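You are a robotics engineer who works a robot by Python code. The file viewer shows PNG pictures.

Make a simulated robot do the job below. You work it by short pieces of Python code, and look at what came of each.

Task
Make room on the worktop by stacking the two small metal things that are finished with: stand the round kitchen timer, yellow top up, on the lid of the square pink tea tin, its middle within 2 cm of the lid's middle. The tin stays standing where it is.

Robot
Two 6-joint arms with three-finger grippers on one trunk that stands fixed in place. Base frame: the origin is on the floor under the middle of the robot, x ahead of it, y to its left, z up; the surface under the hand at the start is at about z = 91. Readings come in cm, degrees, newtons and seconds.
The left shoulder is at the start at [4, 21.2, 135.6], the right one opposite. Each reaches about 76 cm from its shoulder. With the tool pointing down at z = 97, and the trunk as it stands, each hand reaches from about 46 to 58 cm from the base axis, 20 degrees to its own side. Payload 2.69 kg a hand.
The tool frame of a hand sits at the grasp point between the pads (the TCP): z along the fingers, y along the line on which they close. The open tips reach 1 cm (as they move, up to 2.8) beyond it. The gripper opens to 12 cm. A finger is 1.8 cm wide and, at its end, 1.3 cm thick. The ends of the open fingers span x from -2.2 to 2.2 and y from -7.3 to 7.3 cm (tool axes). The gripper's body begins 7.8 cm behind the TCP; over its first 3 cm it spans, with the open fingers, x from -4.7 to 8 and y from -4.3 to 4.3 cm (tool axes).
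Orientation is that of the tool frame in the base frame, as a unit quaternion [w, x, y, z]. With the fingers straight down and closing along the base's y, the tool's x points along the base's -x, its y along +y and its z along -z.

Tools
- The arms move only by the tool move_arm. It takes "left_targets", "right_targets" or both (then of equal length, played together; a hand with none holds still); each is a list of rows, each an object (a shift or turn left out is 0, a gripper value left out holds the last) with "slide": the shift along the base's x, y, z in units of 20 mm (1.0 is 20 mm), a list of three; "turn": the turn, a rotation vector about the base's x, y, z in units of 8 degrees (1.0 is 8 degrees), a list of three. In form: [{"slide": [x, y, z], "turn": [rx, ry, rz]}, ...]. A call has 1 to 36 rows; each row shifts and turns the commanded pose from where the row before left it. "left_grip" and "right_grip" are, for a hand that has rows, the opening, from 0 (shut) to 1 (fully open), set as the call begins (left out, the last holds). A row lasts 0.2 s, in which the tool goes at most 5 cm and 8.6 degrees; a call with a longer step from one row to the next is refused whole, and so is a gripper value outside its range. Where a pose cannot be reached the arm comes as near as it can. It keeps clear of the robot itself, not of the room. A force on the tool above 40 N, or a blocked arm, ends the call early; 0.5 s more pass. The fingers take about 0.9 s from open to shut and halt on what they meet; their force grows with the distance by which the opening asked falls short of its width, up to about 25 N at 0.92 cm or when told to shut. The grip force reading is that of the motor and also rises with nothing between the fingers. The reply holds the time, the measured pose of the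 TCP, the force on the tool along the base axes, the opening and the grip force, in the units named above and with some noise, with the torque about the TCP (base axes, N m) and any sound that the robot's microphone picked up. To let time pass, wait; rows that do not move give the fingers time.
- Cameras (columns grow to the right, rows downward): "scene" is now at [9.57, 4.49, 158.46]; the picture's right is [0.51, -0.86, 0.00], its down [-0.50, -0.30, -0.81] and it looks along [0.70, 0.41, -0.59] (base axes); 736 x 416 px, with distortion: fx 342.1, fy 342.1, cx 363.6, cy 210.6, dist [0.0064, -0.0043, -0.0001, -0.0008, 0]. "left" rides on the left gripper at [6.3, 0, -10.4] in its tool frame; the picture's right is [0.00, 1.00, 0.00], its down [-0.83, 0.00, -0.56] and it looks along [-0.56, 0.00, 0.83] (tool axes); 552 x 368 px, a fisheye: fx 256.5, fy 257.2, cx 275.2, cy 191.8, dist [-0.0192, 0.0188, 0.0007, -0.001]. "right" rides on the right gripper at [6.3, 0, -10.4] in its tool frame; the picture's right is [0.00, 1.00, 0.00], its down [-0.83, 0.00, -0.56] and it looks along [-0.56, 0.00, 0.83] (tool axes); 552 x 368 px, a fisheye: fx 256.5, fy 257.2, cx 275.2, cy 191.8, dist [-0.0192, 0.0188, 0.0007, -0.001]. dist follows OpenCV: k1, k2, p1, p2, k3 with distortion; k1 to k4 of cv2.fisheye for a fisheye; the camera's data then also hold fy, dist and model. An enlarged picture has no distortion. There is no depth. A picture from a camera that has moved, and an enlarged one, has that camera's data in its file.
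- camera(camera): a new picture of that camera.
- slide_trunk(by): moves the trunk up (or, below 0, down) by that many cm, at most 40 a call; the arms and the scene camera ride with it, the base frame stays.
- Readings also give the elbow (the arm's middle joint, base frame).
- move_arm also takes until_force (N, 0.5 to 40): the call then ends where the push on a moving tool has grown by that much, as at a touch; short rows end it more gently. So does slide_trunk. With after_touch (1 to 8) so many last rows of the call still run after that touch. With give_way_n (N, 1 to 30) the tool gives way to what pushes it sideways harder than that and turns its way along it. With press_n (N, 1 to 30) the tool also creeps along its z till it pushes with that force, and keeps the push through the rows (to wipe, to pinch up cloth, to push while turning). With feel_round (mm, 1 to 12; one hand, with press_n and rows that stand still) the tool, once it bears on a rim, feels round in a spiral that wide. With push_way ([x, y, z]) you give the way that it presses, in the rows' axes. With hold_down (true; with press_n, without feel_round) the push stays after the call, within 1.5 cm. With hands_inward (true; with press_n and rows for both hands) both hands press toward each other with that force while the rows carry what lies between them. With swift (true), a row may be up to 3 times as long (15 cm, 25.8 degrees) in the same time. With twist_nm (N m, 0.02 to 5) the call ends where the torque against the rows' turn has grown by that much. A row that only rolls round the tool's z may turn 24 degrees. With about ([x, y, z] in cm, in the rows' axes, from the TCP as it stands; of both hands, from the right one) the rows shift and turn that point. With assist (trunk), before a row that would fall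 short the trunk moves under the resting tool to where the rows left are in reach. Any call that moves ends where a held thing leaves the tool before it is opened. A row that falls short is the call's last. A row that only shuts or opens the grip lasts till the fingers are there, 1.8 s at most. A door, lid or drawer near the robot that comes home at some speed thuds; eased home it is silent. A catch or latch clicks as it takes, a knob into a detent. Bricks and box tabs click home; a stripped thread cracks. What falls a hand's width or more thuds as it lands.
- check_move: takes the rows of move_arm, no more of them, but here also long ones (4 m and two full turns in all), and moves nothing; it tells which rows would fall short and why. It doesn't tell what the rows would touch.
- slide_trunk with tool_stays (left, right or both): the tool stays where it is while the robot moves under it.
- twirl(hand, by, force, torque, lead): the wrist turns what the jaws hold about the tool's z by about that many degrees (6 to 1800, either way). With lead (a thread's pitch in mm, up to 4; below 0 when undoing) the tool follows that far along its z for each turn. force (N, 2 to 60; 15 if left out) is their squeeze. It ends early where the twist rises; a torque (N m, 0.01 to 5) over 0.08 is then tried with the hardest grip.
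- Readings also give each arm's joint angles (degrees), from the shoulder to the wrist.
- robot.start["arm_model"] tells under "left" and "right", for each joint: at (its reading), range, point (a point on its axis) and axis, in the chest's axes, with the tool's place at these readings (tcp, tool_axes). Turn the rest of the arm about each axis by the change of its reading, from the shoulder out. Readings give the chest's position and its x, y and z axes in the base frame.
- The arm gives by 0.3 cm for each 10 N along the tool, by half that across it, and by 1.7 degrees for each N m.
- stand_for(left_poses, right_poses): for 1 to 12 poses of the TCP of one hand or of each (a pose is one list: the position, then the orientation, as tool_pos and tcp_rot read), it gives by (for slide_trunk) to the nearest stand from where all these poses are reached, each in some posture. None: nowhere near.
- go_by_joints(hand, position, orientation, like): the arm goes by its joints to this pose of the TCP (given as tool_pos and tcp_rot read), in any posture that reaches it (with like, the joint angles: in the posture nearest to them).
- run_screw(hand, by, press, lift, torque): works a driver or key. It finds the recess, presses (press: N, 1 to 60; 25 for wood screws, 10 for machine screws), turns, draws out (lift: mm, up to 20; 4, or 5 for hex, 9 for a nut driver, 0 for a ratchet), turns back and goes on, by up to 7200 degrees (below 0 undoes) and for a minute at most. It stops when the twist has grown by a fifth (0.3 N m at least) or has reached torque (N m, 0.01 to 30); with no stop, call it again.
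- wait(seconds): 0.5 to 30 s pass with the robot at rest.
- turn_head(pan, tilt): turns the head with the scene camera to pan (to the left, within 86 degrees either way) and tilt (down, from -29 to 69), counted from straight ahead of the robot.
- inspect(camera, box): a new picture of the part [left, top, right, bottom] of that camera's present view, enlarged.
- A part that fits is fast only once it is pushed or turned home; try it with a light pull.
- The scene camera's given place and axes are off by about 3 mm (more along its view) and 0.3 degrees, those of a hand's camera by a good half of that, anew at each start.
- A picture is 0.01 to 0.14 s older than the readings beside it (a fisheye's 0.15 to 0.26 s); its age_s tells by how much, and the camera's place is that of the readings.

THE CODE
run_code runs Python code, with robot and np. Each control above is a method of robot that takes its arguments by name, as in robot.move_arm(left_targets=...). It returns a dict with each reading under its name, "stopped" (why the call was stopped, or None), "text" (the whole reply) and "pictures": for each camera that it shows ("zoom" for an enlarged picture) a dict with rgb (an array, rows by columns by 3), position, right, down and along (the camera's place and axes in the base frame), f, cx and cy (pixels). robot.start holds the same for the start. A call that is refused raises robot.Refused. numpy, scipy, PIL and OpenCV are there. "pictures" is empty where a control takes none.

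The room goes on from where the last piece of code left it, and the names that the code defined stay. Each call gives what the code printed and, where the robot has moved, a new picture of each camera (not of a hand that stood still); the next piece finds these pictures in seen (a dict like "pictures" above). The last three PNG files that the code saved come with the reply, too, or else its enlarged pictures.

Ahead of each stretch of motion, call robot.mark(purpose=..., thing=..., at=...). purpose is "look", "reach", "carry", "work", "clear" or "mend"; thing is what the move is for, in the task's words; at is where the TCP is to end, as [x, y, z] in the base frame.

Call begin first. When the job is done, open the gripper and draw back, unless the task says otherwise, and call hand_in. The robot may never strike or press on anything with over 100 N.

Request:
begin()

```text
The code runs in /workdir/runs/start0.
t: 0.0
left_tool_pos: [28.89, 38.33, 125.56]
left_tcp_rot: [-0.001, 0.0, 1.0, 0.0]
left_force: [0.1, 0.5, 0.7]
left_ft_torque: [-0.05, -0.03, -0.01]
left_width: 12.0
left_grip_force: 0.0
left_joint angles: [1.4, 123.9, 0.0, 118.0, 121.3, -76.0, 23.7]
left_elbow: [6.29, 45.62, 151.82]
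right_tool_pos: [55.36, -21.22, 113.72]
right_tcp_rot: [-0.001, 0.0, 1.0, 0.0]
right_force: [0.1, -0.2, -0.1]
right_ft_torque: [0.02, 0.02, 0.03]
right_width: 12.02
right_grip_force: 0.0
right_joint angles: [69.7, 0.0, 0.0, 45.4, 0.0, -115.2, 0.0]
right_elbow: [32.55, -21.36, 128.13]
trunk travel left (down, up): [-48.3, 1.5]
chest position: [-0.06, -0.02, 135.63]
chest axes: [[1.0, 0.0, -0.0002], [0.0, 1.0, -0.0002], [0.0002, 0.0002, 1.0]]
head pan, tilt: [30.6, 35.8]
at 0 s; pictures: scene, right, left
```

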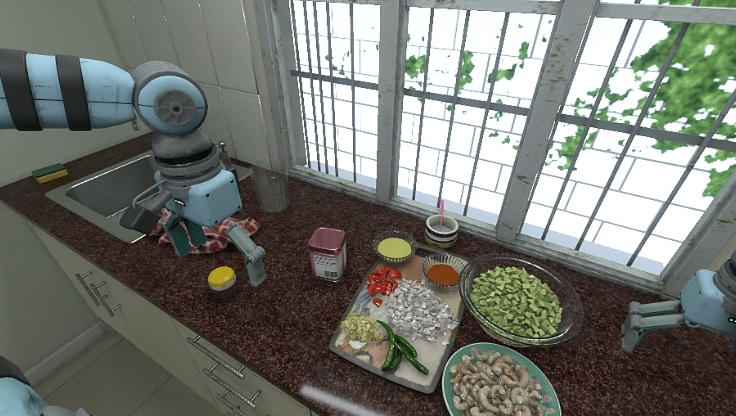

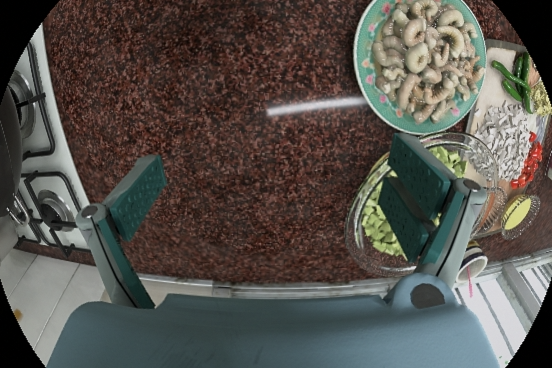

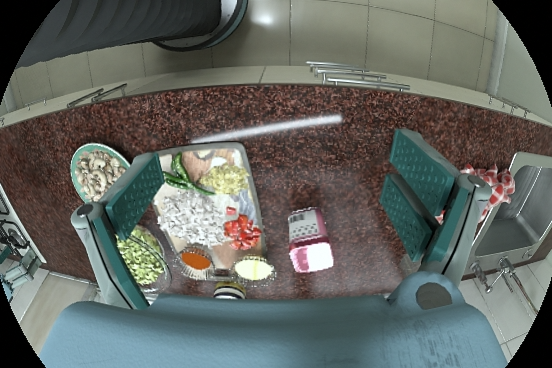

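```python
import cv2
from PIL import Image
s=robot.start
print(s.keys())
for k,p in s['pictures'].items():
    print(k,{a:(b if a!='rgb' else b.shape) for a,b in p.items()})
z1=robot.inspect(camera='scene',box=[190,250,260,310])['pictures']['zoom']
z2=robot.inspect(camera='scene',box=[290,215,370,295])['pictures']['zoom']
z3=robot.inspect(camera='left',box=[270,195,360,285])['pictures']['zoom']
for z in (z1,z2,z3): print({a:(b if a!='rgb' else b.shape) for a,b in z.items()})
print(s['arm_model'])
```

```text
dict_keys(['stopped', 'text', 't', 'left_tool_pos', 'left_tcp_rot', 'left_force', 'left_ft_torque', 'left_width', 'left_grip_force', 'left_joint angles', 'left_elbow', 'right_tool_pos', 'right_tcp_rot', 'right_force', 'right_ft_torque', 'right_width', 'right_grip_force', 'right_joint angles', 'right_elbow', 'trunk travel left (down, up)', 'chest position', 'chest axes', 'head pan, tilt', 'pictures', 'arm_model'])
scene {'position': array([  9.57,   4.49, 158.46]), 'right': array([ 0.5094, -0.8605,  0.    ]), 'down': array([-0.5038, -0.2983, -0.8107]), 'along': array([ 0.6976,  0.413 , -0.5854]), 'f': 342.1, 'cx': 363.6, 'cy': 210.6, 'fy': 342.1, 'dist': array([ 0.0064, -0.0043, -0.0001, -0.0008,  0.    ]), 'model': 'radial', 'age_s': 0.113, 'rgb': (416, 736, 3)}
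right {'position': array([ 48.83, -21.16, 124.05]), 'right': array([-0.0041,  1.    , -0.0017]), 'down': array([0.8318, 0.0044, 0.5551]), 'along': array([ 5.551e-01,  8.000e-04, -8.318e-01]), 'f': 256.5, 'cx': 275.2, 'cy': 191.8, 'fy': 257.2, 'dist': array([-0.0192,  0.0188,  0.0007, -0.001 ]), 'model': 'fisheye', 'age_s': 0.225, 'rgb': (368, 552, 3)}
left {'position': array([ 22.55,  38.2 , 135.95]), 'right': array([ 5.4e-03,  1.0e+00, -9.0e-04]), 'down': array([ 0.8312, -0.0041,  0.556 ]), 'along': array([ 0.556 , -0.0038, -0.8312]), 'f': 256.5, 'cx': 275.2, 'cy': 191.8, 'fy': 257.2, 'dist': array([-0.0192,  0.0188,  0.0007, -0.001 ]), 'model': 'fisheye', 'age_s': 0.177, 'rgb': (368, 552, 3)}
{'position': array([  9.57,   4.49, 158.46]), 'right': array([ 0.5094, -0.8605,  0.    ]), 'down': array([-0.5038, -0.2983, -0.8107]), 'along': array([ 0.6976,  0.413 , -0.5854]), 'f': 2372.3, 'cx': 1326.9, 'cy': -272.7, 'age_s': 0.113, 'rgb': (416, 736, 3)}
{'position': array([  9.57,   4.49, 158.46]), 'right': array([ 0.5094, -0.8605,  0.    ]), 'down': array([-0.5038, -0.2983, -0.8107]), 'along': array([ 0.6976,  0.413 , -0.5854]), 'f': 1780.5, 'cx': 542.7, 'cy': -23.1, 'age_s': 0.113, 'rgb': (416, 736, 3)}
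{'position': array([ 22.55,  38.2 , 135.95]), 'right': array([ 5.4e-03,  1.0e+00, -9.0e-04]), 'down': array([ 0.8312, -0.0041,  0.556 ]), 'along': array([ 0.556 , -0.0038, -0.8312]), 'f': 1439.8, 'cx': 30.7, 'cy': -18.4, 'age_s': 0.177, 'rgb': (552, 552, 3)}
{'left': {'at': [1.39, 123.9, 0.0, 118.03, 121.28, -76.03, 23.71], 'range': [[-66.0, 170.0], [-23.0, 147.0], [0.0, 0.0], [2.0, 144.0], [-164.0, 164.0], [-115.0, 115.0], [-172.0, 172.0]], 'point': [[3.98, 14.72, 0.01], [3.98, 21.18, 0.01], [3.86, 28.48, 4.92], [6.35, 45.51, 16.43], [14.41, 44.56, 15.99], [28.85, 38.23, 12.08], [28.85, 38.22, 6.58]], 'axis': [[0.0, -1.0, -0.0002], [0.9997, 0.0, 0.0245], [0.0, 0.0, 0.0], [0.0203, 0.5579, -0.8297], [-0.8888, 0.39, 0.2405], [-0.4018, -0.9157, 0.0002], [-0.0007, 0.0005, 1.0]], 'slides': [False, False, False, False, False, False, False], 'tcp': [28.86, 38.21, -9.96], 'tool_axes': [[-1.0, -0.0003, -0.0007], [-0.0003, 1.0, -0.0005], [0.0007, -0.0005, -1.0]]}, 'right': {'at': [69.71, 0.0, 0.0, 45.41, 0.0, -115.17, 0.0], 'range': [[-66.0, 170.0], [-23.0, 147.0], [0.0, 0.0], [2.0, 144.0], [-164.0, 164.0], [-115.0, 115.0], [-172.0, 172.0]], 'point': [[3.98, -14.76, 0.01], [3.98, -21.23, 0.01], [12.22, -21.23, -3.04], [32.43, -21.23, -7.55], [40.53, -21.23, -6.82], [55.24, -21.23, 0.08], [55.23, -21.23, -5.42]], 'axis': [[0.0, -1.0, -0.0002], [-0.3466, 0.0002, -0.938], [0.0, 0.0, 0.0], [0.0, -1.0, -0.0002], [0.9054, -0.0001, 0.4247], [0.0, -1.0, -0.0001], [-0.0007, 0.0001, -1.0]], 'slides': [False, False, False, False, False, False, False], 'tcp': [55.22, -21.23, -21.96], 'tool_axes': [[-1.0, 0.0001, 0.0007], [0.0001, 1.0, 0.0001], [-0.0007, 0.0001, -1.0]]}}
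at 0 s; pictures: 002_zoom.png, 003_zoom.png, 004_zoom.png
```

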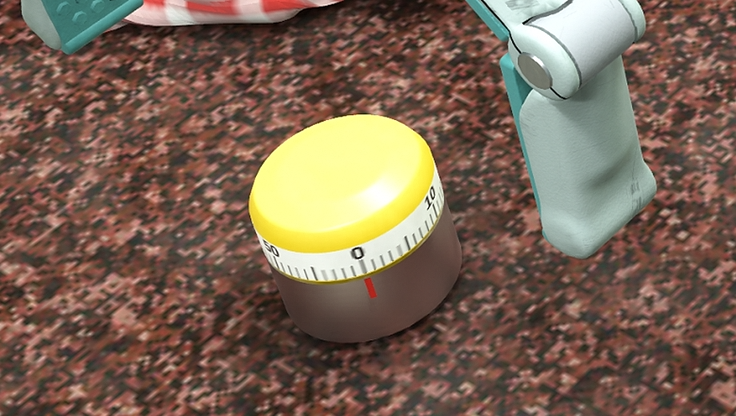

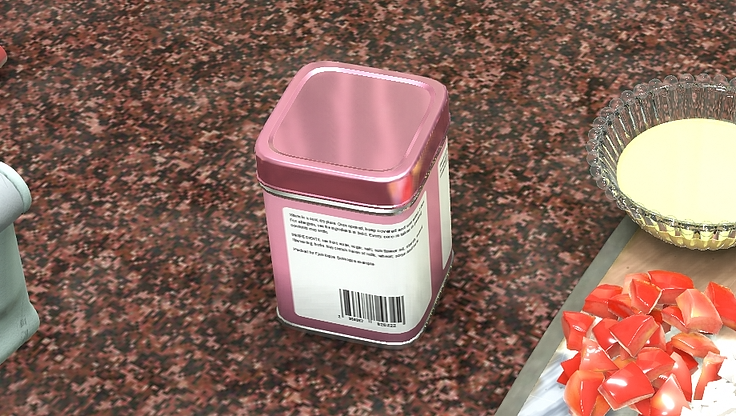

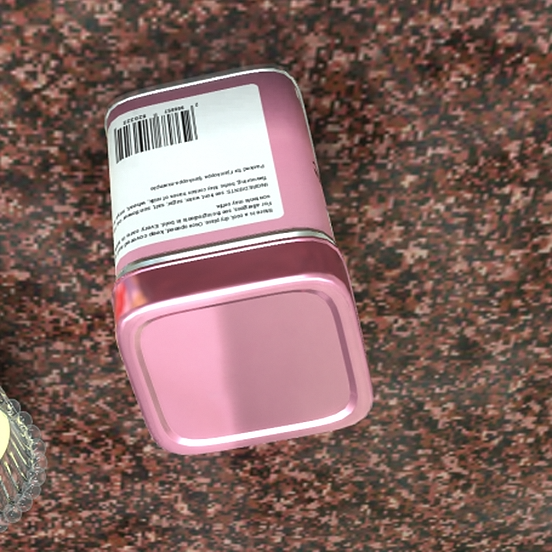

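```python
def ray(p,u,v):
    if p.get('model')=='fisheye':
        K=np.array([[p['f'],0,p['cx']],[0,p['fy'],p['cy']],[0,0,1]])
        x,y=cv2.fisheye.undistortPoints(np.array([[[u,v]]],float),K,np.array(p['dist']))[0,0]
    elif p.get('model')=='radial':
        K=np.array([[p['f'],0,p['cx']],[0,p['fy'],p['cy']],[0,0,1]])
        x,y=cv2.undistortPoints(np.array([[[u,v]]],float),K,np.array(p['dist']))[0,0]
    else:
        x=(u-p['cx'])/p['f'];y=(v-p['cy'])/p['f']
    d=p['right']*x+p['down']*y+p['along']
    return np.array(p['position']),d/np.linalg.norm(d)
def onz(p,u,v,z):
    o,d=ray(p,u,v);return o+d*(z-o[2])/d[2]
def tri(*rs):
    A=np.zeros((3,3));b=np.zeros(3)
    for o,d in rs:
        M=np.eye(3)-np.outer(d,d);A+=M;b+=M@o
    x=np.linalg.solve(A,b)
    return x,[np.linalg.norm(np.cross(x-o,d)) for o,d in rs]
def proj(p,X):
    X=np.atleast_2d(X)-p['position']
    c=np.stack([X@p['right'],X@p['down'],X@p['along']],1)
    if p.get('model')=='fisheye':
        K=np.array([[p['f'],0,p['cx']],[0,p['fy'],p['cy']],[0,0,1]])
        return cv2.fisheye.distortPoints((c[:,:2]/c[:,2:])[None],K,np.array(p['dist']))[0]
    return c[:,:2]/c[:,2:]*p['f']+[p['cx'],p['cy']]
np.set_printoptions(precision=2,suppress=True)
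print('lid c',tri(ray(z2,353,120),ray(z3,246,365)))
# barcode corners
print('bc',tri(ray(z2,340,289),ray(z3,197,139)))
print('bc',tri(ray(z2,403,297),ray(z3,116,164)))
print('bc',tri(ray(z2,404,324),ray(z3,114,129)))
for n,a,b in [('near-left',(273,152),(333,283)),('near-right',(396,171),(134,325)),('far-right',(431,86),(174,440)),('far-left',(313,69),(352,412))]:
    print(n,tri(ray(z2,*a),ray(z3,*b)))
print('bottom',onz(z2,340,340,91),onz(z3,195,73,91),tri(ray(z2,340,340),ray(z3,195,73)))
for z in (90,91,92): print(onz(z1,375,340,z))
for z in (95,96,97,98): print(onz(z1,342,172,z),onz(z1,249,212,z),onz(z1,434,156,z))
```

```text
lid c (array([ 60.69,  45.33, 102.85]), [np.float64(0.3083391520506838), np.float64(0.3083391520506472)])
bc (array([57.04, 44.13, 95.35]), [np.float64(0.28648952237194636), np.float64(0.28648952237195713)])
bc (array([58.16, 41.18, 95.4 ]), [np.float64(0.25909668829261207), np.float64(0.2590966882925989)])
bc (array([58.07, 41.19, 93.54]), [np.float64(0.3024390950831756), np.float64(0.302439095083151)])
near-left (array([ 57.96,  48.15, 101.69]), [np.float64(0.2676189659231985), np.float64(0.26761896592320983)])
near-right (array([ 58.64,  41.45, 102.95]), [np.float64(0.3165723005240703), np.float64(0.31657230052406865)])
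far-right (array([ 64.04,  43.05, 103.41]), [np.float64(0.414820618690542), np.float64(0.41482061869053005)])
far-left (array([ 62.64,  49.09, 103.16]), [np.float64(0.25232002687124444), np.float64(0.2523200268712113)])
bottom [57.81 44.94 91.  ] [56.96 44.41 91.  ] (array([56.91, 44.39, 91.65]), [np.float64(0.3567393282232641), np.float64(0.3567393282232642)])
[40.84 63.17 90.  ]
[40.39 62.31 91.  ]
[39.93 61.46 92.  ]
[43.28 65.97 95.  ] [40.26 67.27 95.  ] [45.54 63.71 95.  ]
[42.75 65.   96.  ] [39.78 66.28 96.  ] [44.97 62.77 96.  ]
[42.22 64.03 97.  ] [39.29 65.3  97.  ] [44.4  61.84 97.  ]
[41.68 63.06 98.  ] [38.81 64.31 98.  ] [43.84 60.91 98.  ]
at 0 s; pictures: none, as the robot has not moved
```

```python
from scipy.optimize import least_squares
th=np.linspace(0,2*np.pi,720)
def circ(x,y,z,r): return np.stack([x+r*np.cos(th),y+r*np.sin(th),z+0*th],1)
def dd(p,C,pts):
    P=proj(p,C); return [np.min(np.linalg.norm(P-np.array(q),axis=1)) for q in pts]
bot=[(295,323),(315,337),(350,343),(390,336),(425,318),(450,293),(462,265)]
band_lo=[(270,268),(295,281),(330,284),(365,277),(405,255),(432,228),(443,205)]
band_hi=[(257,235),(280,249),(315,254),(355,246),(395,224),(425,195),(436,172)]
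def res(a):
    x,y,r,z1_,z2_=a
    return dd(z1,circ(x,y,91,r),bot)+dd(z1,circ(x,y,z1_,r),band_lo)+dd(z1,circ(x,y,z2_,r),band_hi)
R=least_squares(res,[42.5,64.8,3.1,94,95],diff_step=1e-4);print(R.x,R.fun)
x,y,r,a,b=R.x
im=z1['rgb'].copy()
for z,rr in ((91,r),(a,r),(b,r),(b+0.8,r-0.4)):
    cv2.polylines(im,[proj(z1,circ(x,y,z,rr)).round().astype(np.int32)],True,(0,255,0),1)
Image.fromarray(im).save('o1.png')
z4=robot.inspect(camera='scene',box=[110,150,400,340])['pictures']['zoom']
Image.fromarray(z4['rgb']).save('o2.png')
z5=robot.inspect(camera='left',box=[350,120,520,290])['pictures']['zoom']
Image.fromarray(z5['rgb']).save('o3.png')
```

```text
[42.44 64.73  3.16 94.18 95.73] [3.   1.78 0.38 0.93 1.24 0.68 0.07 1.8  1.1  0.63 0.5  1.43 1.47 0.45
 0.92 0.6  0.88 0.25 1.89 0.67 1.6 ]
at 0 s; pictures: o1.png, o2.png, o3.png
```

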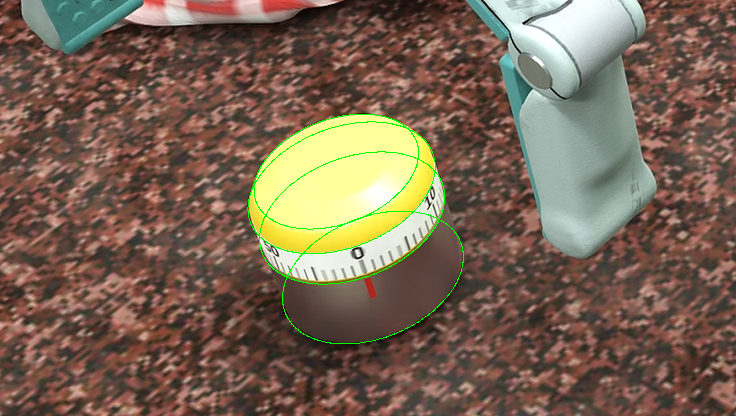

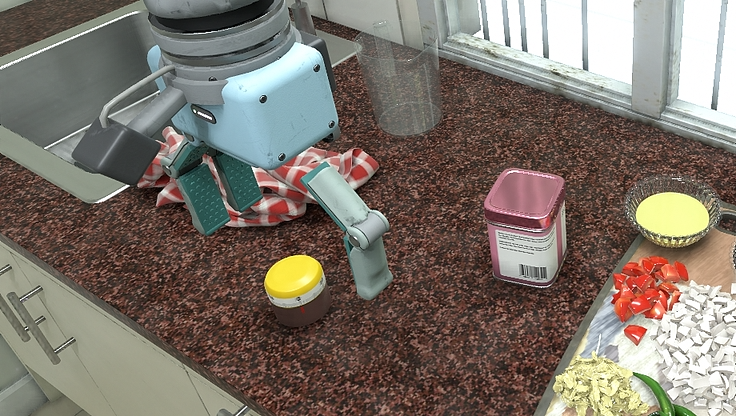

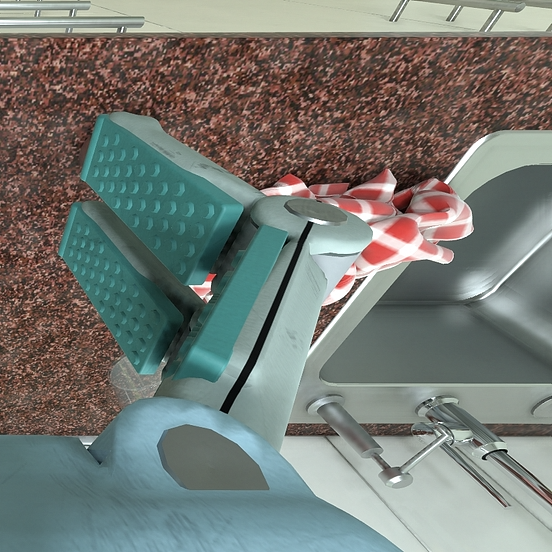

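```python
from scipy.spatial.transform import Rotation as Ro
R0=np.array([[-1,0,0],[0,1,0],[0,0,-1.]])
def ori(yaw,tilt): return Ro.from_euler('z',yaw,degrees=True)*Ro.from_euler('y',-tilt,degrees=True)*Ro.from_matrix(R0)
def q(r): x,y,z,w=r.as_quat(); return [w,x,y,z]
def rq(qq): return Ro.from_quat([qq[1],qq[2],qq[3],qq[0]])
print('cloth',onz(z4,300,222,91),onz(z4,230,227,91),onz(z4,378,175,91),'glass',onz(z4,410,135,91),'edge',onz(z4,250,400,91),onz(z4,50,262,91))
for tilt in (20,25,30,35,40,45):
    P=[[42.4,64.7,94.8]+q(ori(45,tilt)),[42.4,64.7,110]+q(ori(45,tilt)),[60.7,45.3,110]+q(ori(25,tilt)),[60.7,45.3,106.5]+q(ori(25,tilt))]
    try: print(tilt,robot.stand_for(left_poses=[[float(v) for v in p] for p in P])['text'])
    except robot.Refused as e: print(tilt,e)
M=s['arm_model']['left']
def fk(j,chest=np.array(s['chest position'])):
    Rm=np.eye(3);t=np.zeros(3);pts=[]
    for i in range(7):
        p=np.array(M['point'][i]);a=np.array(M['axis'][i])
        pts.append(Rm@p+t+chest)
        Ri=Ro.from_rotvec(a*np.radians(j[i]-M['at'][i])).as_matrix()
        t=Rm@(p-Ri@p)+t;Rm=Rm@Ri
    return Rm@np.array(M['tcp'])+t+chest,Ro.from_matrix(Rm@np.array(M['tool_axes']).T),np.array(pts)
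def ik(p,r,j0,chest=np.array(s['chest position'])):
    idx=[0,1,3,4,5,6];rg=np.array(M['range'])[idx]
    def f(a):
        j=np.zeros(7);j[idx]=a;pp,rr,_=fk(j,chest)
        return np.r_[pp-p,20*(rr*r.inv()).as_rotvec()]
    R=least_squares(f,np.clip(np.array(j0)[idx],rg[:,0]+.01,rg[:,1]-.01),bounds=(rg[:,0],rg[:,1]))
    j=np.zeros(7);j[idx]=R.x;return j,np.linalg.norm(R.fun)
p0=np.array(s['left_tool_pos']);r0=rq(s['left_tcp_rot'])
for tilt,dz in ((35,0),(40,0),(30,-8)):
    print('tilt',tilt,dz);j=s['left_joint angles'];ch=np.array(s['chest position'])+[0,0,dz]
    ra=ori(45,tilt);g=np.array([42.4,64.7,94.8])
    W=[(p0,r0),(g-10*ra.apply([0,0,1]),ra),(g,ra),(g+[0,0,15],ra),(np.array([60.7,45.3,110]),ori(25,tilt)),(np.array([60.7,45.3,106.5]),ori(25,tilt))]
    for (pa,ra_),(pb,rb) in zip(W,W[1:]):
        for t in np.linspace(0,1,7)[1:]:
            j,e=ik(pa+(pb-pa)*t,Ro.from_rotvec((rb*ra_.inv()).as_rotvec()*t)*ra_,j,ch)
        print(pb,j,round(e,2),fk(j,ch)[2][3])
```

```text
cloth [52.14 76.41 91.  ] [46.81 83.54 91.  ] [64.61 74.63 91.  ] glass [74.24 77.41 91.  ] edge [30.92 59.54 91.  ] [31.3  97.33 91.  ]
20 by: None
25 by: None
30 by: -10.0
35 by: -10.0
40 by: -10.0
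45 by: -10.0
tilt 35 0
[ 38.34  60.64 102.99] [ -4.39  67.57   0.    87.7   41.1  -60.42  51.17] 0.0 [  5.83  48.26 124.28]
[42.4 64.7 94.8] [ 22.23  46.99   0.    48.15  31.34 -48.59  20.64] 0.0 [ 14.06  42.6  118.18]
[ 42.4  64.7 109.8] [ 20.89  62.75   0.    73.08  40.96 -72.    30.5 ] 0.0 [ 11.3   47.23 124.1 ]
[ 60.7  45.3 110. ] [ 53.27  24.7    0.    55.97   9.39 -76.64  10.05] 0.0 [ 26.93  33.42 121.94]
[ 60.7  45.3 106.5] [ 51.01  24.01   0.    52.01   9.32 -70.52  10.23] 0.0 [ 26.48  33.09 120.95]
tilt 40 0
[ 37.85  60.15 102.46] [-11.87  69.15   0.    92.59  33.4  -55.11  61.89] 0.0 [  4.49  48.56 124.87]
[42.4 64.7 94.8] [ 16.83  47.07   0.    53.41  27.84 -43.9   27.3 ] 0.0 [ 12.36  42.63 117.34]
[ 42.4  64.7 109.8] [ 13.42  65.43   0.    78.34  39.97 -65.55  37.76] 0.0 [  9.45  47.83 124.43]
[ 60.7  45.3 110. ] [ 48.13  25.21   0.    63.     9.39 -73.82  12.36] 0.0 [ 25.53  33.65 120.01]
[ 60.7  45.3 106.5] [ 45.81  24.38   0.    59.06   9.05 -67.64  12.64] 0.0 [ 25.    33.27 119.02]
tilt 30 -8
[ 38.86  61.16 103.46] [  5.69  76.44   0.    87.48  55.53 -73.15  44.72] 0.0 [  7.36  49.66 121.08]
[42.4 64.7 94.8] [ 25.31  54.44   0.    59.15  36.86 -67.51  21.86] 0.0 [ 13.72  45.01 113.42]
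[ 42.4  64.7 109.8] [ 40.8   61.87   0.    68.8   37.97 -90.82  20.63] 0.0 [ 15.05  47.02 119.  ]
[ 60.7  45.3 110. ] [ 67.69  24.51   0.    49.37   6.78 -88.7    6.25] 0.0 [ 29.65  33.32 120.09]
[ 60.7  45.3 106.5] [ 63.48  24.48   0.    49.22   7.86 -84.59   7.07] 0.0 [ 29.03  33.31 118.21]
at 0 s; pictures: scene
```

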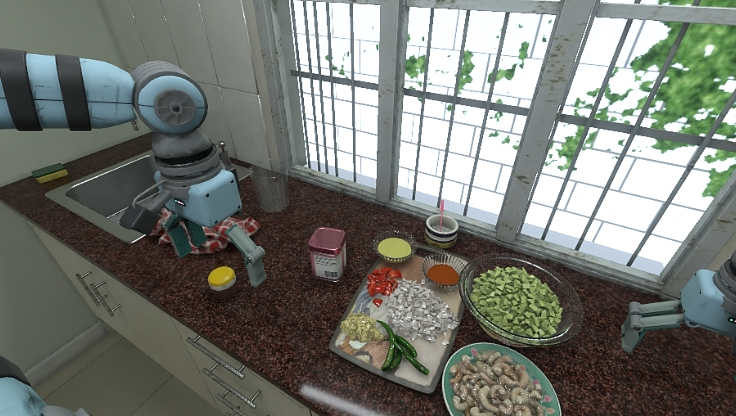

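```python
def row(pa,ra,pb,rb):
    return {'slide':[float(v) for v in (np.array(pb)-pa)/2],'turn':[float(v) for v in np.degrees((rb*ra.inv()).as_rotvec())/8]}
for tilt in (28,32,35,40):
    ra=ori(45,tilt);g=np.array([42.4,64.7,94.5])
    W=[(p0,r0),(g-10*ra.apply([0,0,1]),ra),(g,ra),(g+[0,0,15],ra),(np.array([60.7,45.3,110]),ori(25,tilt)),(np.array([60.7,45.3,106]),ori(25,tilt))]
    rows=[row(*a,*b) for a,b in zip(W,W[1:])]
    print(tilt,robot.check_move(left_targets=rows)['text'])
```

```text
28 left hand would fall short: row 1, 2 (row 1: the arm can't take that pose from this posture; short by 24.1 cm and 38.0 degrees; another posture of the arm reaches the last pose; with assist the robot looks for a place from which the rows are in reach)
32 left hand would fall short: row 1, 2, 3 (row 1: the arm can't take that pose from this posture; short by 25.1 cm and 41.0 degrees; another posture of the arm reaches the last pose; with assist the robot looks for a place from which the rows are in reach)
35 left hand would fall short: row 1, 2, 3 (row 1: the arm can't take that pose from this posture; short by 25.8 cm and 43.0 degrees; another posture of the arm reaches the last pose; with assist the robot looks for a place from which the rows are in reach)
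40 left hand would fall short: row 1, 2, 3, 4 (row 1: the arm can't take that pose from this posture; short by 26.4 cm and 48.0 degrees; another posture of the arm reaches the last pose; with assist the robot looks for a place from which the rows are in reach)
at 0 s; pictures: scene
```

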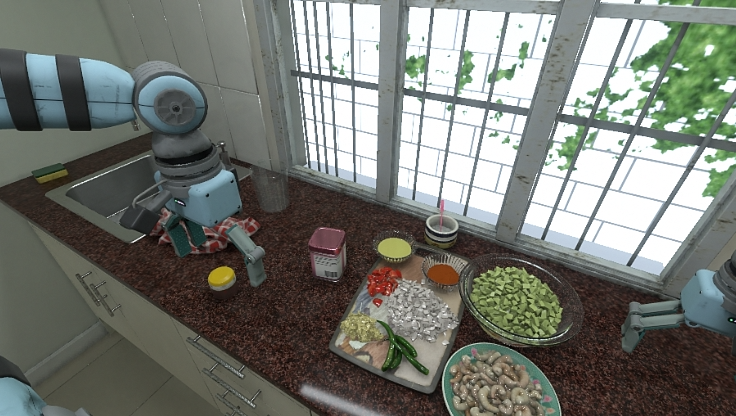

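```python
tilt=33
ra=ori(42,tilt);g=np.array([42.4,64.7,94.6]);pre=g-10*ra.apply([0,0,1])
jp,e=ik(pre,ra,[-4.39,67.57,0,87.7,41.1,-60.42,51.17]);print(pre,jp,e)
j0=np.array(s['left_joint angles'])
for t in np.linspace(0,1,11):
    p,r_,pts=fk(j0+(jp-j0)*t);print(round(t,1),p,r_.apply([0,0,1]),'elbow',pts[3],'cam',p+r_.apply([9,0,-9]))
j=jp
for p,r_ in [(g,ra),(g+[0,0,14],ra),([60.7,45.3,110],ori(25,tilt)),([60.7,45.3,106],ori(25,tilt))]:
    j,e=ik(np.array(p),r_,j);print(p,j,round(e,3))
```

```text
[ 38.35  61.06 102.99] [ -3.37  68.34   0.    84.7   46.29 -59.32  44.24] 3.316614760554524e-14
0.0 [ 28.82  38.19 125.68] [ 0. -0. -1.] elbow [  6.29  45.49 152.06] cam [ 19.81  38.19 134.67]
0.1 [ 31.57  40.59 124.51] [ 0.1   0.01 -1.  ] elbow [  6.46  46.96 149.61] cam [ 21.73  40.01 132.57]
0.2 [ 34.01  43.1  123.2 ] [ 0.19  0.03 -0.98] elbow [  6.6   48.19 147.02] cam [ 23.55  41.82 130.33]
0.3 [ 36.09  45.71 121.69] [ 0.26  0.05 -0.96] elbow [  6.69  49.16 144.33] cam [ 25.2   43.61 127.93]
0.4 [ 37.77  48.37 119.92] [ 0.33  0.08 -0.94] elbow [  6.74  49.87 141.56] cam [ 26.66  45.37 125.35]
0.5 [ 39.    51.01 117.86] [ 0.38  0.12 -0.92] elbow [  6.74  50.31 138.72] cam [ 27.86  47.05 122.57]
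0.6 [ 39.77  53.55 115.49] [ 0.41  0.17 -0.9 ] elbow [  6.7   50.48 135.86] cam [ 28.77  48.63 119.58]
0.7 [ 40.08  55.92 112.79] [ 0.43  0.22 -0.88] elbow [  6.6   50.37 133.  ] cam [ 29.37  50.04 116.37]
0.8 [ 39.93  58.01 109.78] [ 0.43  0.27 -0.86] elbow [  6.46  49.98 130.17] cam [ 29.63  51.24 112.96]
0.9 [ 39.34  59.75 106.5 ] [ 0.42  0.32 -0.85] elbow [  6.28  49.33 127.38] cam [ 29.54  52.15 109.37]
1.0 [ 38.35  61.06 102.99] [ 0.4   0.36 -0.84] elbow [  6.05  48.41 124.68] cam [ 29.1   52.73 105.63]
[42.4 64.7 94.6] [ 24.65  47.24   0.    44.24  35.36 -48.93  12.97] 0.0
[ 42.4  64.7 108.6] [ 22.1   61.78   0.    69.44  43.09 -71.18  24.49] 0.0
[60.7, 45.3, 110] [ 55.56  24.47   0.    52.56   9.18 -77.41   9.11] 0.0
[60.7, 45.3, 106] [ 53.15  23.71   0.    47.76   9.19 -70.3    9.23] 0.0
at 0 s; pictures: none, as the robot has not moved
```

```python
robot.mark(purpose='reach',thing='round kitchen timer',at=[float(v) for v in pre])
r=robot.go_by_joints(hand='left',position=[float(v) for v in pre],orientation=[float(v) for v in q(ra)],like=[float(v) for v in jp])
print(r['text'])
```

```text
t: 1.9
left_tool_pos: [38.29, 61.06, 103.05]
left_tcp_rot: [0.265, -0.344, 0.895, 0.1]
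left_force: [-0.8, 0.0, -0.8]
left_ft_torque: [-0.05, -0.03, -0.03]
left_width: 12.0
left_grip_force: 0.1
left_joint angles: [-4.4, 69.2, 0.0, 85.0, 47.2, -58.4, 44.8]
left_elbow: [5.92, 48.84, 124.9]
right_tool_pos: [55.37, -21.23, 113.71]
right_tcp_rot: [-0.001, 0.0, 1.0, 0.0]
right_force: [0.9, 1.0, 0.0]
right_ft_torque: [-0.02, -0.01, -0.02]
right_width: 12.02
right_grip_force: 0.1
right_joint angles: [69.8, 0.0, 0.0, 45.2, 0.0, -115.1, 0.0]
right_elbow: [32.55, -21.36, 128.13]
trunk travel left (down, up): [-48.3, 1.5]
chest position: [-0.08, -0.04, 135.61]
chest axes: [[1.0, -0.0001, -0.0001], [0.0001, 1.0, 0.0], [0.0001, 0.0, 1.0]]
head pan, tilt: [30.6, 35.8]
at 2 s; pictures: scene, left
```

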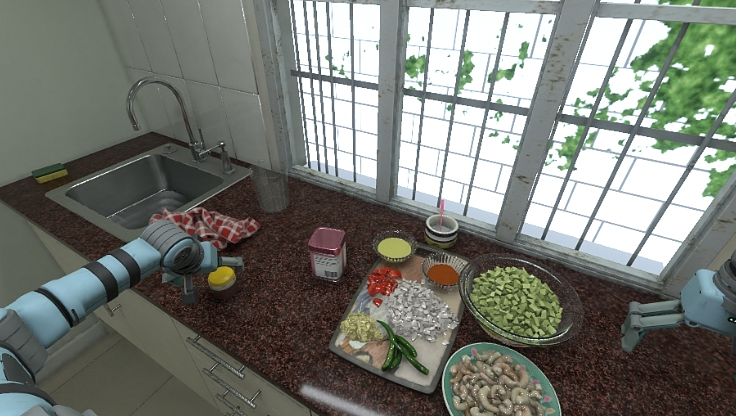

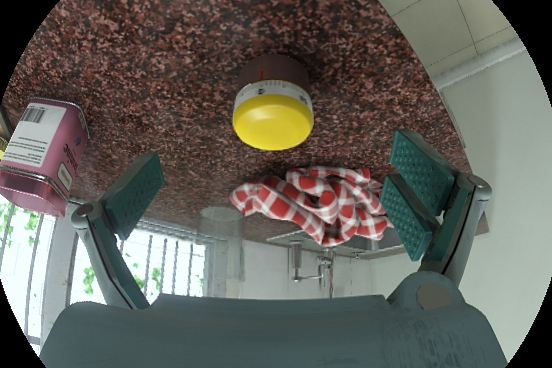

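```python
z6=robot.inspect(camera='left',box=[213,42,333,162])['pictures']['zoom']
z7=robot.inspect(camera='left',box=[0,85,130,225])['pictures']['zoom']
x,y,rr_,a,b=R.x
im=z6['rgb'].copy()
for z,rr in ((91,rr_),(a,rr_),(b,rr_),(b+0.8,rr_-0.4)):
    cv2.polylines(im,[proj(z6,circ(x,y,z,rr)).round().astype(np.int32)],True,(0,255,0),1)
Image.fromarray(im).save('o1.png');Image.fromarray(z6['rgb']).save('o2.png');Image.fromarray(z7['rgb']).save('o3.png')
```

```text
at 2 s; pictures: o1.png, o2.png, o3.png
```

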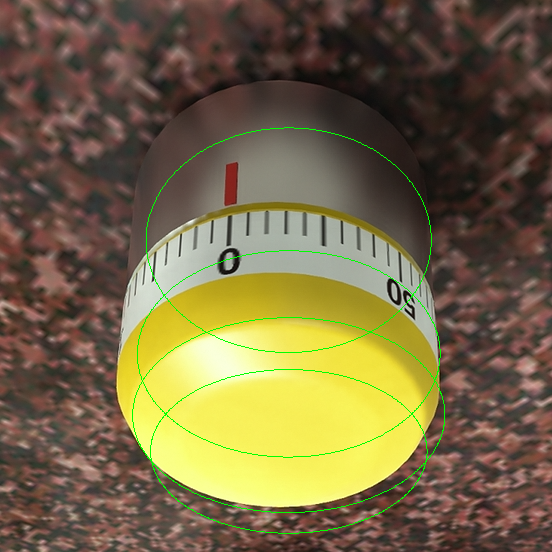

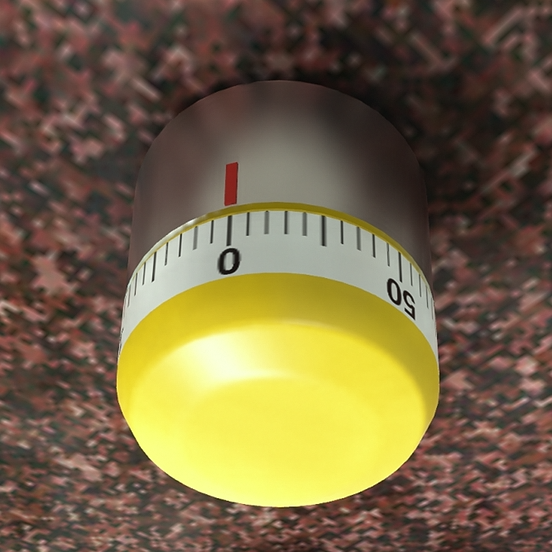

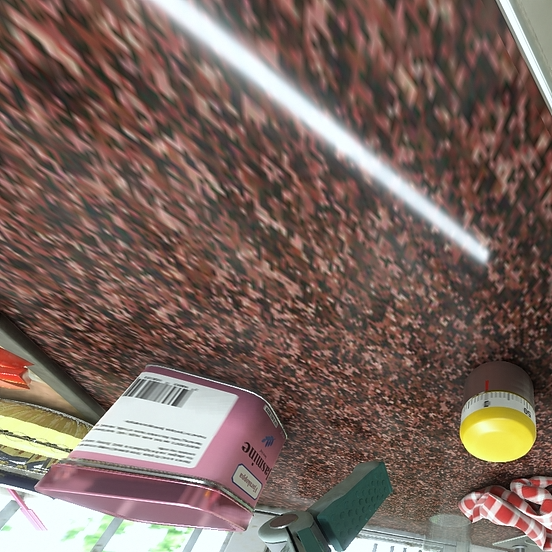

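```python
def adj(p,e):
    B=np.stack([p['right'],p['down'],p['along']],1)
    B2=B@Ro.from_rotvec(np.radians(e[3:])).as_matrix()
    o=dict(p);o.update(position=p['position']+B@e[:3],right=B2[:,0],down=B2[:,1],along=B2[:,2]);return o
def cres(p,x,y,z,r,pts):
    out=[]
    for u,v in pts:
        f=lambda u,v: np.linalg.norm(onz(p,u,v,z)[:2]-[x,y])-r
        f0=f(u,v);out.append(f0/np.hypot(f(u+1,v)-f0,f(u,v+1)-f0))
    return out
bot6=[(165,128),(200,100),(240,84),(282,80),(330,87),(375,110),(410,146)]
lo6=[(135,277),(170,240),(215,217),(280,210),(340,219),(390,245),(422,282)]
hi6=[(128,335),(165,302),(215,279),(275,273),(340,283),(390,310),(428,347)]
corr=[((340,289),(197,139),(194,389)),((403,297),(116,164),(121,396)),((404,324),(114,129),(137,377)),((283,207),(284,216),(192,468))]
corr[0]=((340,289),(197,139),(179,407))
def res(a):
    es,eh=a[:6],a[6:12];x,y,r,z0,za,zb=a[12:18];X=a[18:].reshape(-1,3)
    S1,S2=adj(z1,es),adj(z2,es);H3,H6,H7=adj(z3,eh),adj(z6,eh),adj(z7,eh)
    o=[]
    for p,sets in ((S1,(bot,band_lo,band_hi)),(H6,(bot6,lo6,hi6))):
        for z,pts in zip((z0,za,zb),sets): o+=[v/2 for v in cres(p,x,y,z,r,pts)]
    for Xi,c in zip(X,corr):
        for p,uv in zip((S2,H3,H7),c): o+=list((proj(p,Xi)[0]-uv)/2)
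    o+=list((proj(S1,X[-1])[0]-(373,297))/2)+list((proj(H6,X[-1])[0]-(232,163))/2)
    o+=list(es/[.3,.3,.5,.3,.3,.3])+list(eh/[.18,.18,.3,.18,.18,.18])+[(z0-91)/.5]
    return o
X0=[tri(ray(z2,*c[0]),ray(z3,*c[1]),ray(z7,*c[2])) for c in corr];print(X0)
a0=np.r_[np.zeros(12),42,64,3.1,91,94,95.7,np.ravel([v[0] for v in X0]),40.5,61.5,93]
B=least_squares(res,a0);print(B.x,B.cost,np.abs(B.fun).max())
print(np.sqrt(np.diag(np.linalg.inv(B.jac.T@B.jac))))
es,eh=B.x[:6],B.x[6:12]
print('lid',tri(ray(adj(z2,es),353,120),ray(adj(z3,eh),246,365)))
```

```text
[(array([57.48, 44.31, 94.52]), [np.float64(0.5267970056885551), np.float64(0.14344566312361487), np.float64(0.3987643421178969)]), (array([58.66, 41.35, 94.51]), [np.float64(0.5049421563741523), np.float64(0.16331180605392345), np.float64(0.3880583273331102)]), (array([58.58, 41.37, 92.6 ]), [np.float64(0.5530371314420234), np.float64(0.1873545563211965), np.float64(0.40364928126726507)]), (array([56.84, 46.75, 99.37]), [np.float64(0.5114849876161333), np.float64(0.1060923098495769), np.float64(0.40726688579808035)])]
[ 0.12  0.12 -0.1  -0.35  0.11  0.1   0.01  0.06  0.13  0.03 -0.04 -0.26
 42.07 64.07  3.13 90.8  94.08 95.56 57.57 44.2  94.27 58.78 41.23 94.26
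 58.7  41.25 92.33 56.87 46.67 99.19 40.32 61.42 92.91] 13.733184708660051 1.849400901376329
[0.26 0.26 0.38 0.18 0.18 0.17 0.16 0.15 0.16 0.15 0.16 0.14 0.22 0.27
 0.04 0.26 0.24 0.22 0.26 0.21 0.24 0.26 0.21 0.24 0.26 0.21 0.25 0.24
 0.21 0.22 0.24 0.27 0.32]
lid (array([ 61.22,  45.41, 101.98]), [np.float64(0.01926566939874861), np.float64(0.01926566939872932)])
at 2 s; pictures: none, as the robot has not moved
```

```python
def cur(r): return np.array(r['left_tool_pos']),rq(r['left_tcp_rot'])
def rows_from(P): return [row(*a,*b) for a,b in zip(P,P[1:])]
def slerp(a,b,t): return Ro.from_rotvec((b*a.inv()).as_rotvec()*t)*a
def line(pa,ra,pb,rb,n):
    T=(1-np.cos(np.linspace(0,np.pi,n+1)))/2
    return rows_from([(pa+(np.array(pb)-pa)*t,slerp(ra,rb,t)) for t in T])
def show(r): print({k:r[k] for k in ('stopped','t','left_tool_pos','left_tcp_rot','left_force','left_ft_torque','left_width','left_grip_force','left_joint angles')})
g=np.array([41.85,63.87,94.6])
pc,rc=cur(r)
rows=line(pc,rc,g,ra,6)
c=robot.check_move(left_targets=rows);print(c['text'])
if 'short' not in c['text']:
    robot.mark(purpose='reach',thing='round kitchen timer',at=g.tolist())
    r=robot.move_arm(left_targets=rows,left_grip=0.75);print(r['text'])
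```

```text
every row is in reach
t: 3.6
left_tool_pos: [41.87, 63.8, 94.61]
left_tcp_rot: [0.265, -0.345, 0.894, 0.104]
left_force: [0.1, -0.6, -0.4]
left_ft_torque: [-0.03, 0.02, 0.01]
left_width: 9.02
left_grip_force: 0.1
left_joint angles: [19.0, 48.2, 0.0, 52.4, 34.9, -51.0, 18.9]
left_elbow: [12.89, 43.04, 118.07]
right_tool_pos: [55.38, -21.19, 113.71]
right_tcp_rot: [-0.001, 0.0, 1.0, 0.0]
right_force: [0.4, -0.3, -1.1]
right_ft_torque: [0.02, 0.0, 0.01]
right_width: 12.02
right_grip_force: 0.0
right_joint angles: [69.8, 0.0, 0.0, 45.2, 0.0, -115.1, 0.0]
right_elbow: [32.55, -21.36, 128.13]
left joints allow a turn about the tool's z of: [190.0, -150.0]
trunk travel left (down, up): [-48.3, 1.5]
chest position: [-0.07, -0.0, 135.61]
chest axes: [[1.0, 0.0, -0.0002], [0.0, 1.0, -0.0003], [0.0002, 0.0003, 1.0]]
head pan, tilt: [30.6, 35.8]
at 4 s; pictures: scene, left
```

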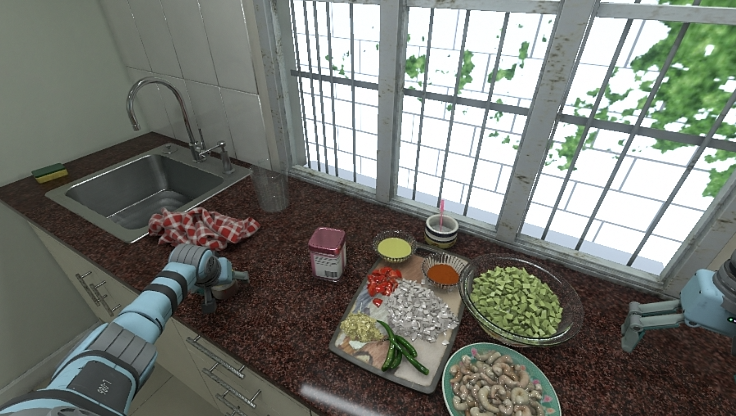

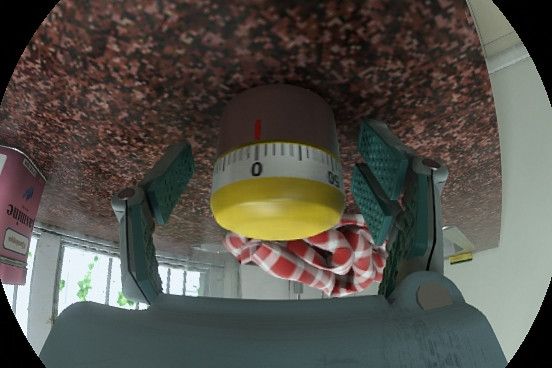

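```python
z8=robot.inspect(camera='left',box=[185,70,365,250])['pictures']['zoom']
robot.mark(purpose='reach',thing='round kitchen timer',at=g.tolist())
r=robot.move_arm(left_targets=[{'slide':[0,0,0]}],left_grip=0.43);show(r)
z9=robot.inspect(camera='left',box=[185,70,365,250])['pictures']['zoom']
x,y,rr_,z0,za,zb=B.x[12:18]
for n,zz in (('o1.png',z8),('o2.png',z9)):
    im=zz['rgb'].copy()
    for z in (z0,za,zb):
        cv2.polylines(im,[proj(adj(zz,eh),circ(x,y,z,rr_)).round().astype(np.int32)],True,(0,255,0),1)
    Image.fromarray(im).save(n)
```

```text
{'stopped': None, 't': 4.3, 'left_tool_pos': [41.9, 63.82, 94.57], 'left_tcp_rot': [0.265, -0.344, 0.895, 0.103], 'left_force': [-0.2, -0.3, 0.2], 'left_ft_torque': [0.04, -0.02, -0.02], 'left_width': 6.15, 'left_grip_force': 22.9, 'left_joint angles': [19.2, 48.2, 0.0, 52.2, 34.9, -50.9, 18.8]}
at 4 s; pictures: scene, left, o1.png, o2.png
```

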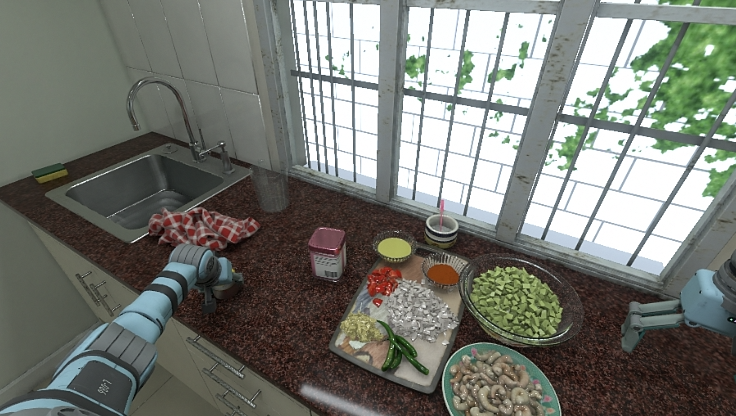

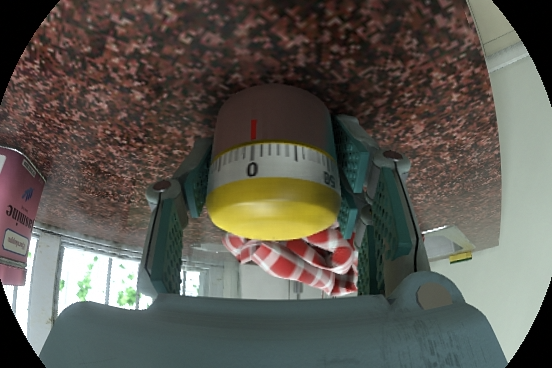

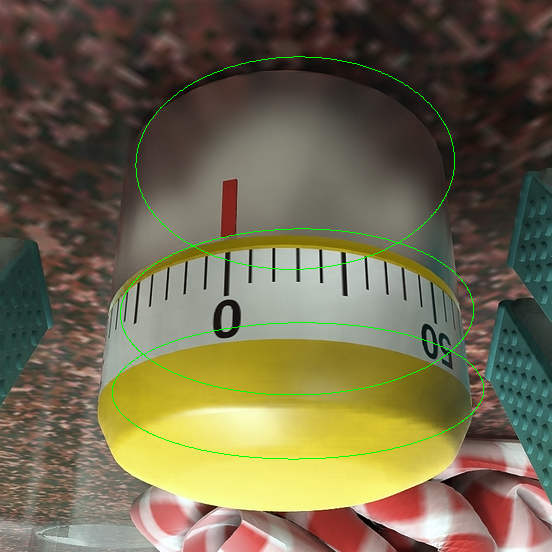

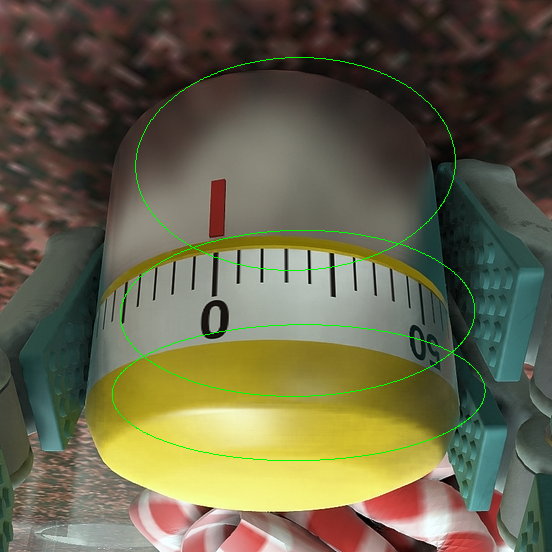

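```python
bot9=[(150,113),(185,88),(230,73),(275,69),(325,75),(370,93),(405,123)]
lo9=[(110,298),(150,270),(210,253),(275,248),(335,254),(390,270),(438,301)]
hi9=[(97,380),(140,358),(200,345),(275,339),(340,344),(400,359),(445,381)]
H9=adj(z9,eh)
F=least_squares(lambda a:cres(H9,a[0],a[1],a[2],3.1,bot9)+cres(H9,a[0],a[1],a[3],3.1,lo9)+cres(H9,a[0],a[1],a[4],3.1,hi9)+[proj(H9,circ(a[0],a[1],a[4],3.1))[:,0].min()-88,proj(H9,circ(a[0],a[1],a[4],3.1))[:,0].max()-458],[42,64,91,94.2,95.7])
print(F.x,np.abs(F.fun).max())
pc,rc=cur(r)
off_tool=rc.inv().apply(F.x[:3]-pc);print('timer foot in tool',off_tool)
lid=np.array([61.2,45.4,102.0])
rb=Ro.from_euler('z',-17,degrees=True)*rc
hov=lid+[0,0,3]-rb.apply(off_tool);print(hov)
C=[pc,pc+[0,0,17],hov+[-9,9,7],hov]
n=16;T=(1-np.cos(np.linspace(0,np.pi,n+1)))/2
P=[((1-t)**3*C[0]+3*t*(1-t)**2*C[1]+3*t*t*(1-t)*C[2]+t**3*C[3],slerp(rc,rb,t*t*(3-2*t))) for t in T]
for p,_ in P: print(p,round(np.linalg.norm(p[:2]-lid[:2]),1))
rows=rows_from(P)
c=robot.check_move(left_targets=rows);print(c['text'])
if 'short' not in c['text'] and np.linalg.norm(F.x[:3]-[42,63.9,91])<1:
    robot.mark(purpose='carry',thing='round kitchen timer',at=hov.tolist())
    r=robot.move_arm(left_targets=rows);show(r)
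```

```text
[42.42 63.82 90.96 94.3  95.72] 3.686415971249993
timer foot in tool [ 1.64 -0.36  3.24]
[ 60.7   45.56 108.61]
[41.9  63.82 94.57] 26.7
[41.9  63.82 95.06] 26.7
[41.94 63.78 96.45] 26.6
[42.1  63.63 98.59] 26.4
[ 42.5   63.25 101.21] 25.9
[ 43.24  62.55 104.  ] 24.8
[ 44.39  61.45 106.66] 23.2
[ 45.97  59.94 108.92] 21.1
[ 47.92  58.06 110.59] 18.3
[ 50.14  55.93 111.57] 15.3
[ 52.45  53.69 111.88] 12.1
[ 54.7   51.49 111.62] 8.9
[ 56.73  49.5  110.97] 6.1
[ 58.41  47.83 110.15] 3.7
[ 59.67  46.59 109.36] 1.9
[ 60.44  45.82 108.81] 0.9
[ 60.7   45.56 108.61] 0.5
every row is in reach
{'stopped': 'stopped in row 10 (left hand): the held thing left the tool; the commanded pose is now the measured one', 't': 7.0, 'left_tool_pos': [50.91, 55.08, 111.63], 'left_tcp_rot': [0.275, -0.251, 0.925, 0.078], 'left_force': [-0.7, -0.3, 0.0], 'left_ft_torque': [-0.01, 0.02, 0.0], 'left_width': 5.23, 'left_grip_force': 0.1, 'left_joint angles': [39.4, 45.2, 0.0, 72.9, 28.3, -84.6, 14.9]}
at 7 s; pictures: scene, left
```

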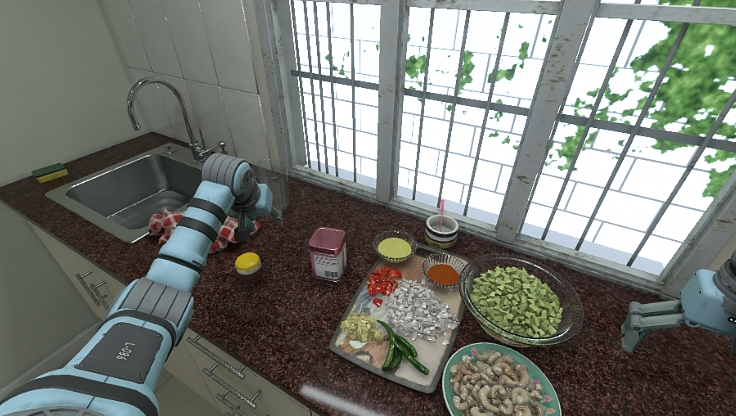

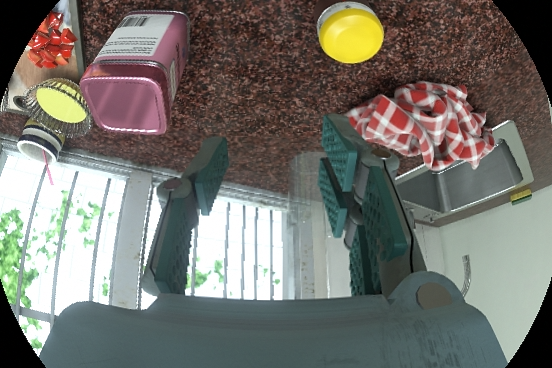

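```python
print(r['text'])
y1=robot.inspect(camera='scene',box=[215,235,285,295])['pictures']['zoom']
y2=robot.inspect(camera='left',box=[300,0,400,80])['pictures']['zoom']
y3=robot.inspect(camera='left',box=[140,70,420,300])['pictures']['zoom']
```

```text
t: 7.0
left_tool_pos: [50.91, 55.08, 111.63]
left_tcp_rot: [0.275, -0.251, 0.925, 0.078]
left_force: [-0.7, -0.3, 0.0]
left_ft_torque: [-0.01, 0.02, 0.0]
left_width: 5.23
left_grip_force: 0.1
left_joint angles: [39.4, 45.2, 0.0, 72.9, 28.3, -84.6, 14.9]
left_elbow: [19.22, 42.26, 121.58]
right_tool_pos: [55.31, -21.17, 113.75]
right_tcp_rot: [-0.001, 0.0, 1.0, 0.0]
right_force: [0.2, 0.4, 0.0]
right_ft_torque: [-0.02, 0.01, 0.02]
right_width: 12.02
right_grip_force: 0.1
right_joint angles: [69.7, 0.0, 0.0, 45.4, 0.0, -115.2, 0.0]
right_elbow: [32.34, -21.17, 128.06]
left joints allow a turn about the tool's z of: [180.0, -150.0]
trunk travel left (down, up): [-48.3, 1.5]
chest position: [-0.12, -0.02, 135.6]
chest axes: [[1.0, 0.0, 0.0003], [0.0, 1.0, -0.0006], [-0.0003, 0.0006, 1.0]]
head pan, tilt: [30.6, 35.8]
heard: thud
stopped in row 10 (left hand): the held thing left the tool; the commanded pose is now the measured one
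at 7 s; pictures: 033_zoom.png, 034_zoom.png, 035_zoom.png
```

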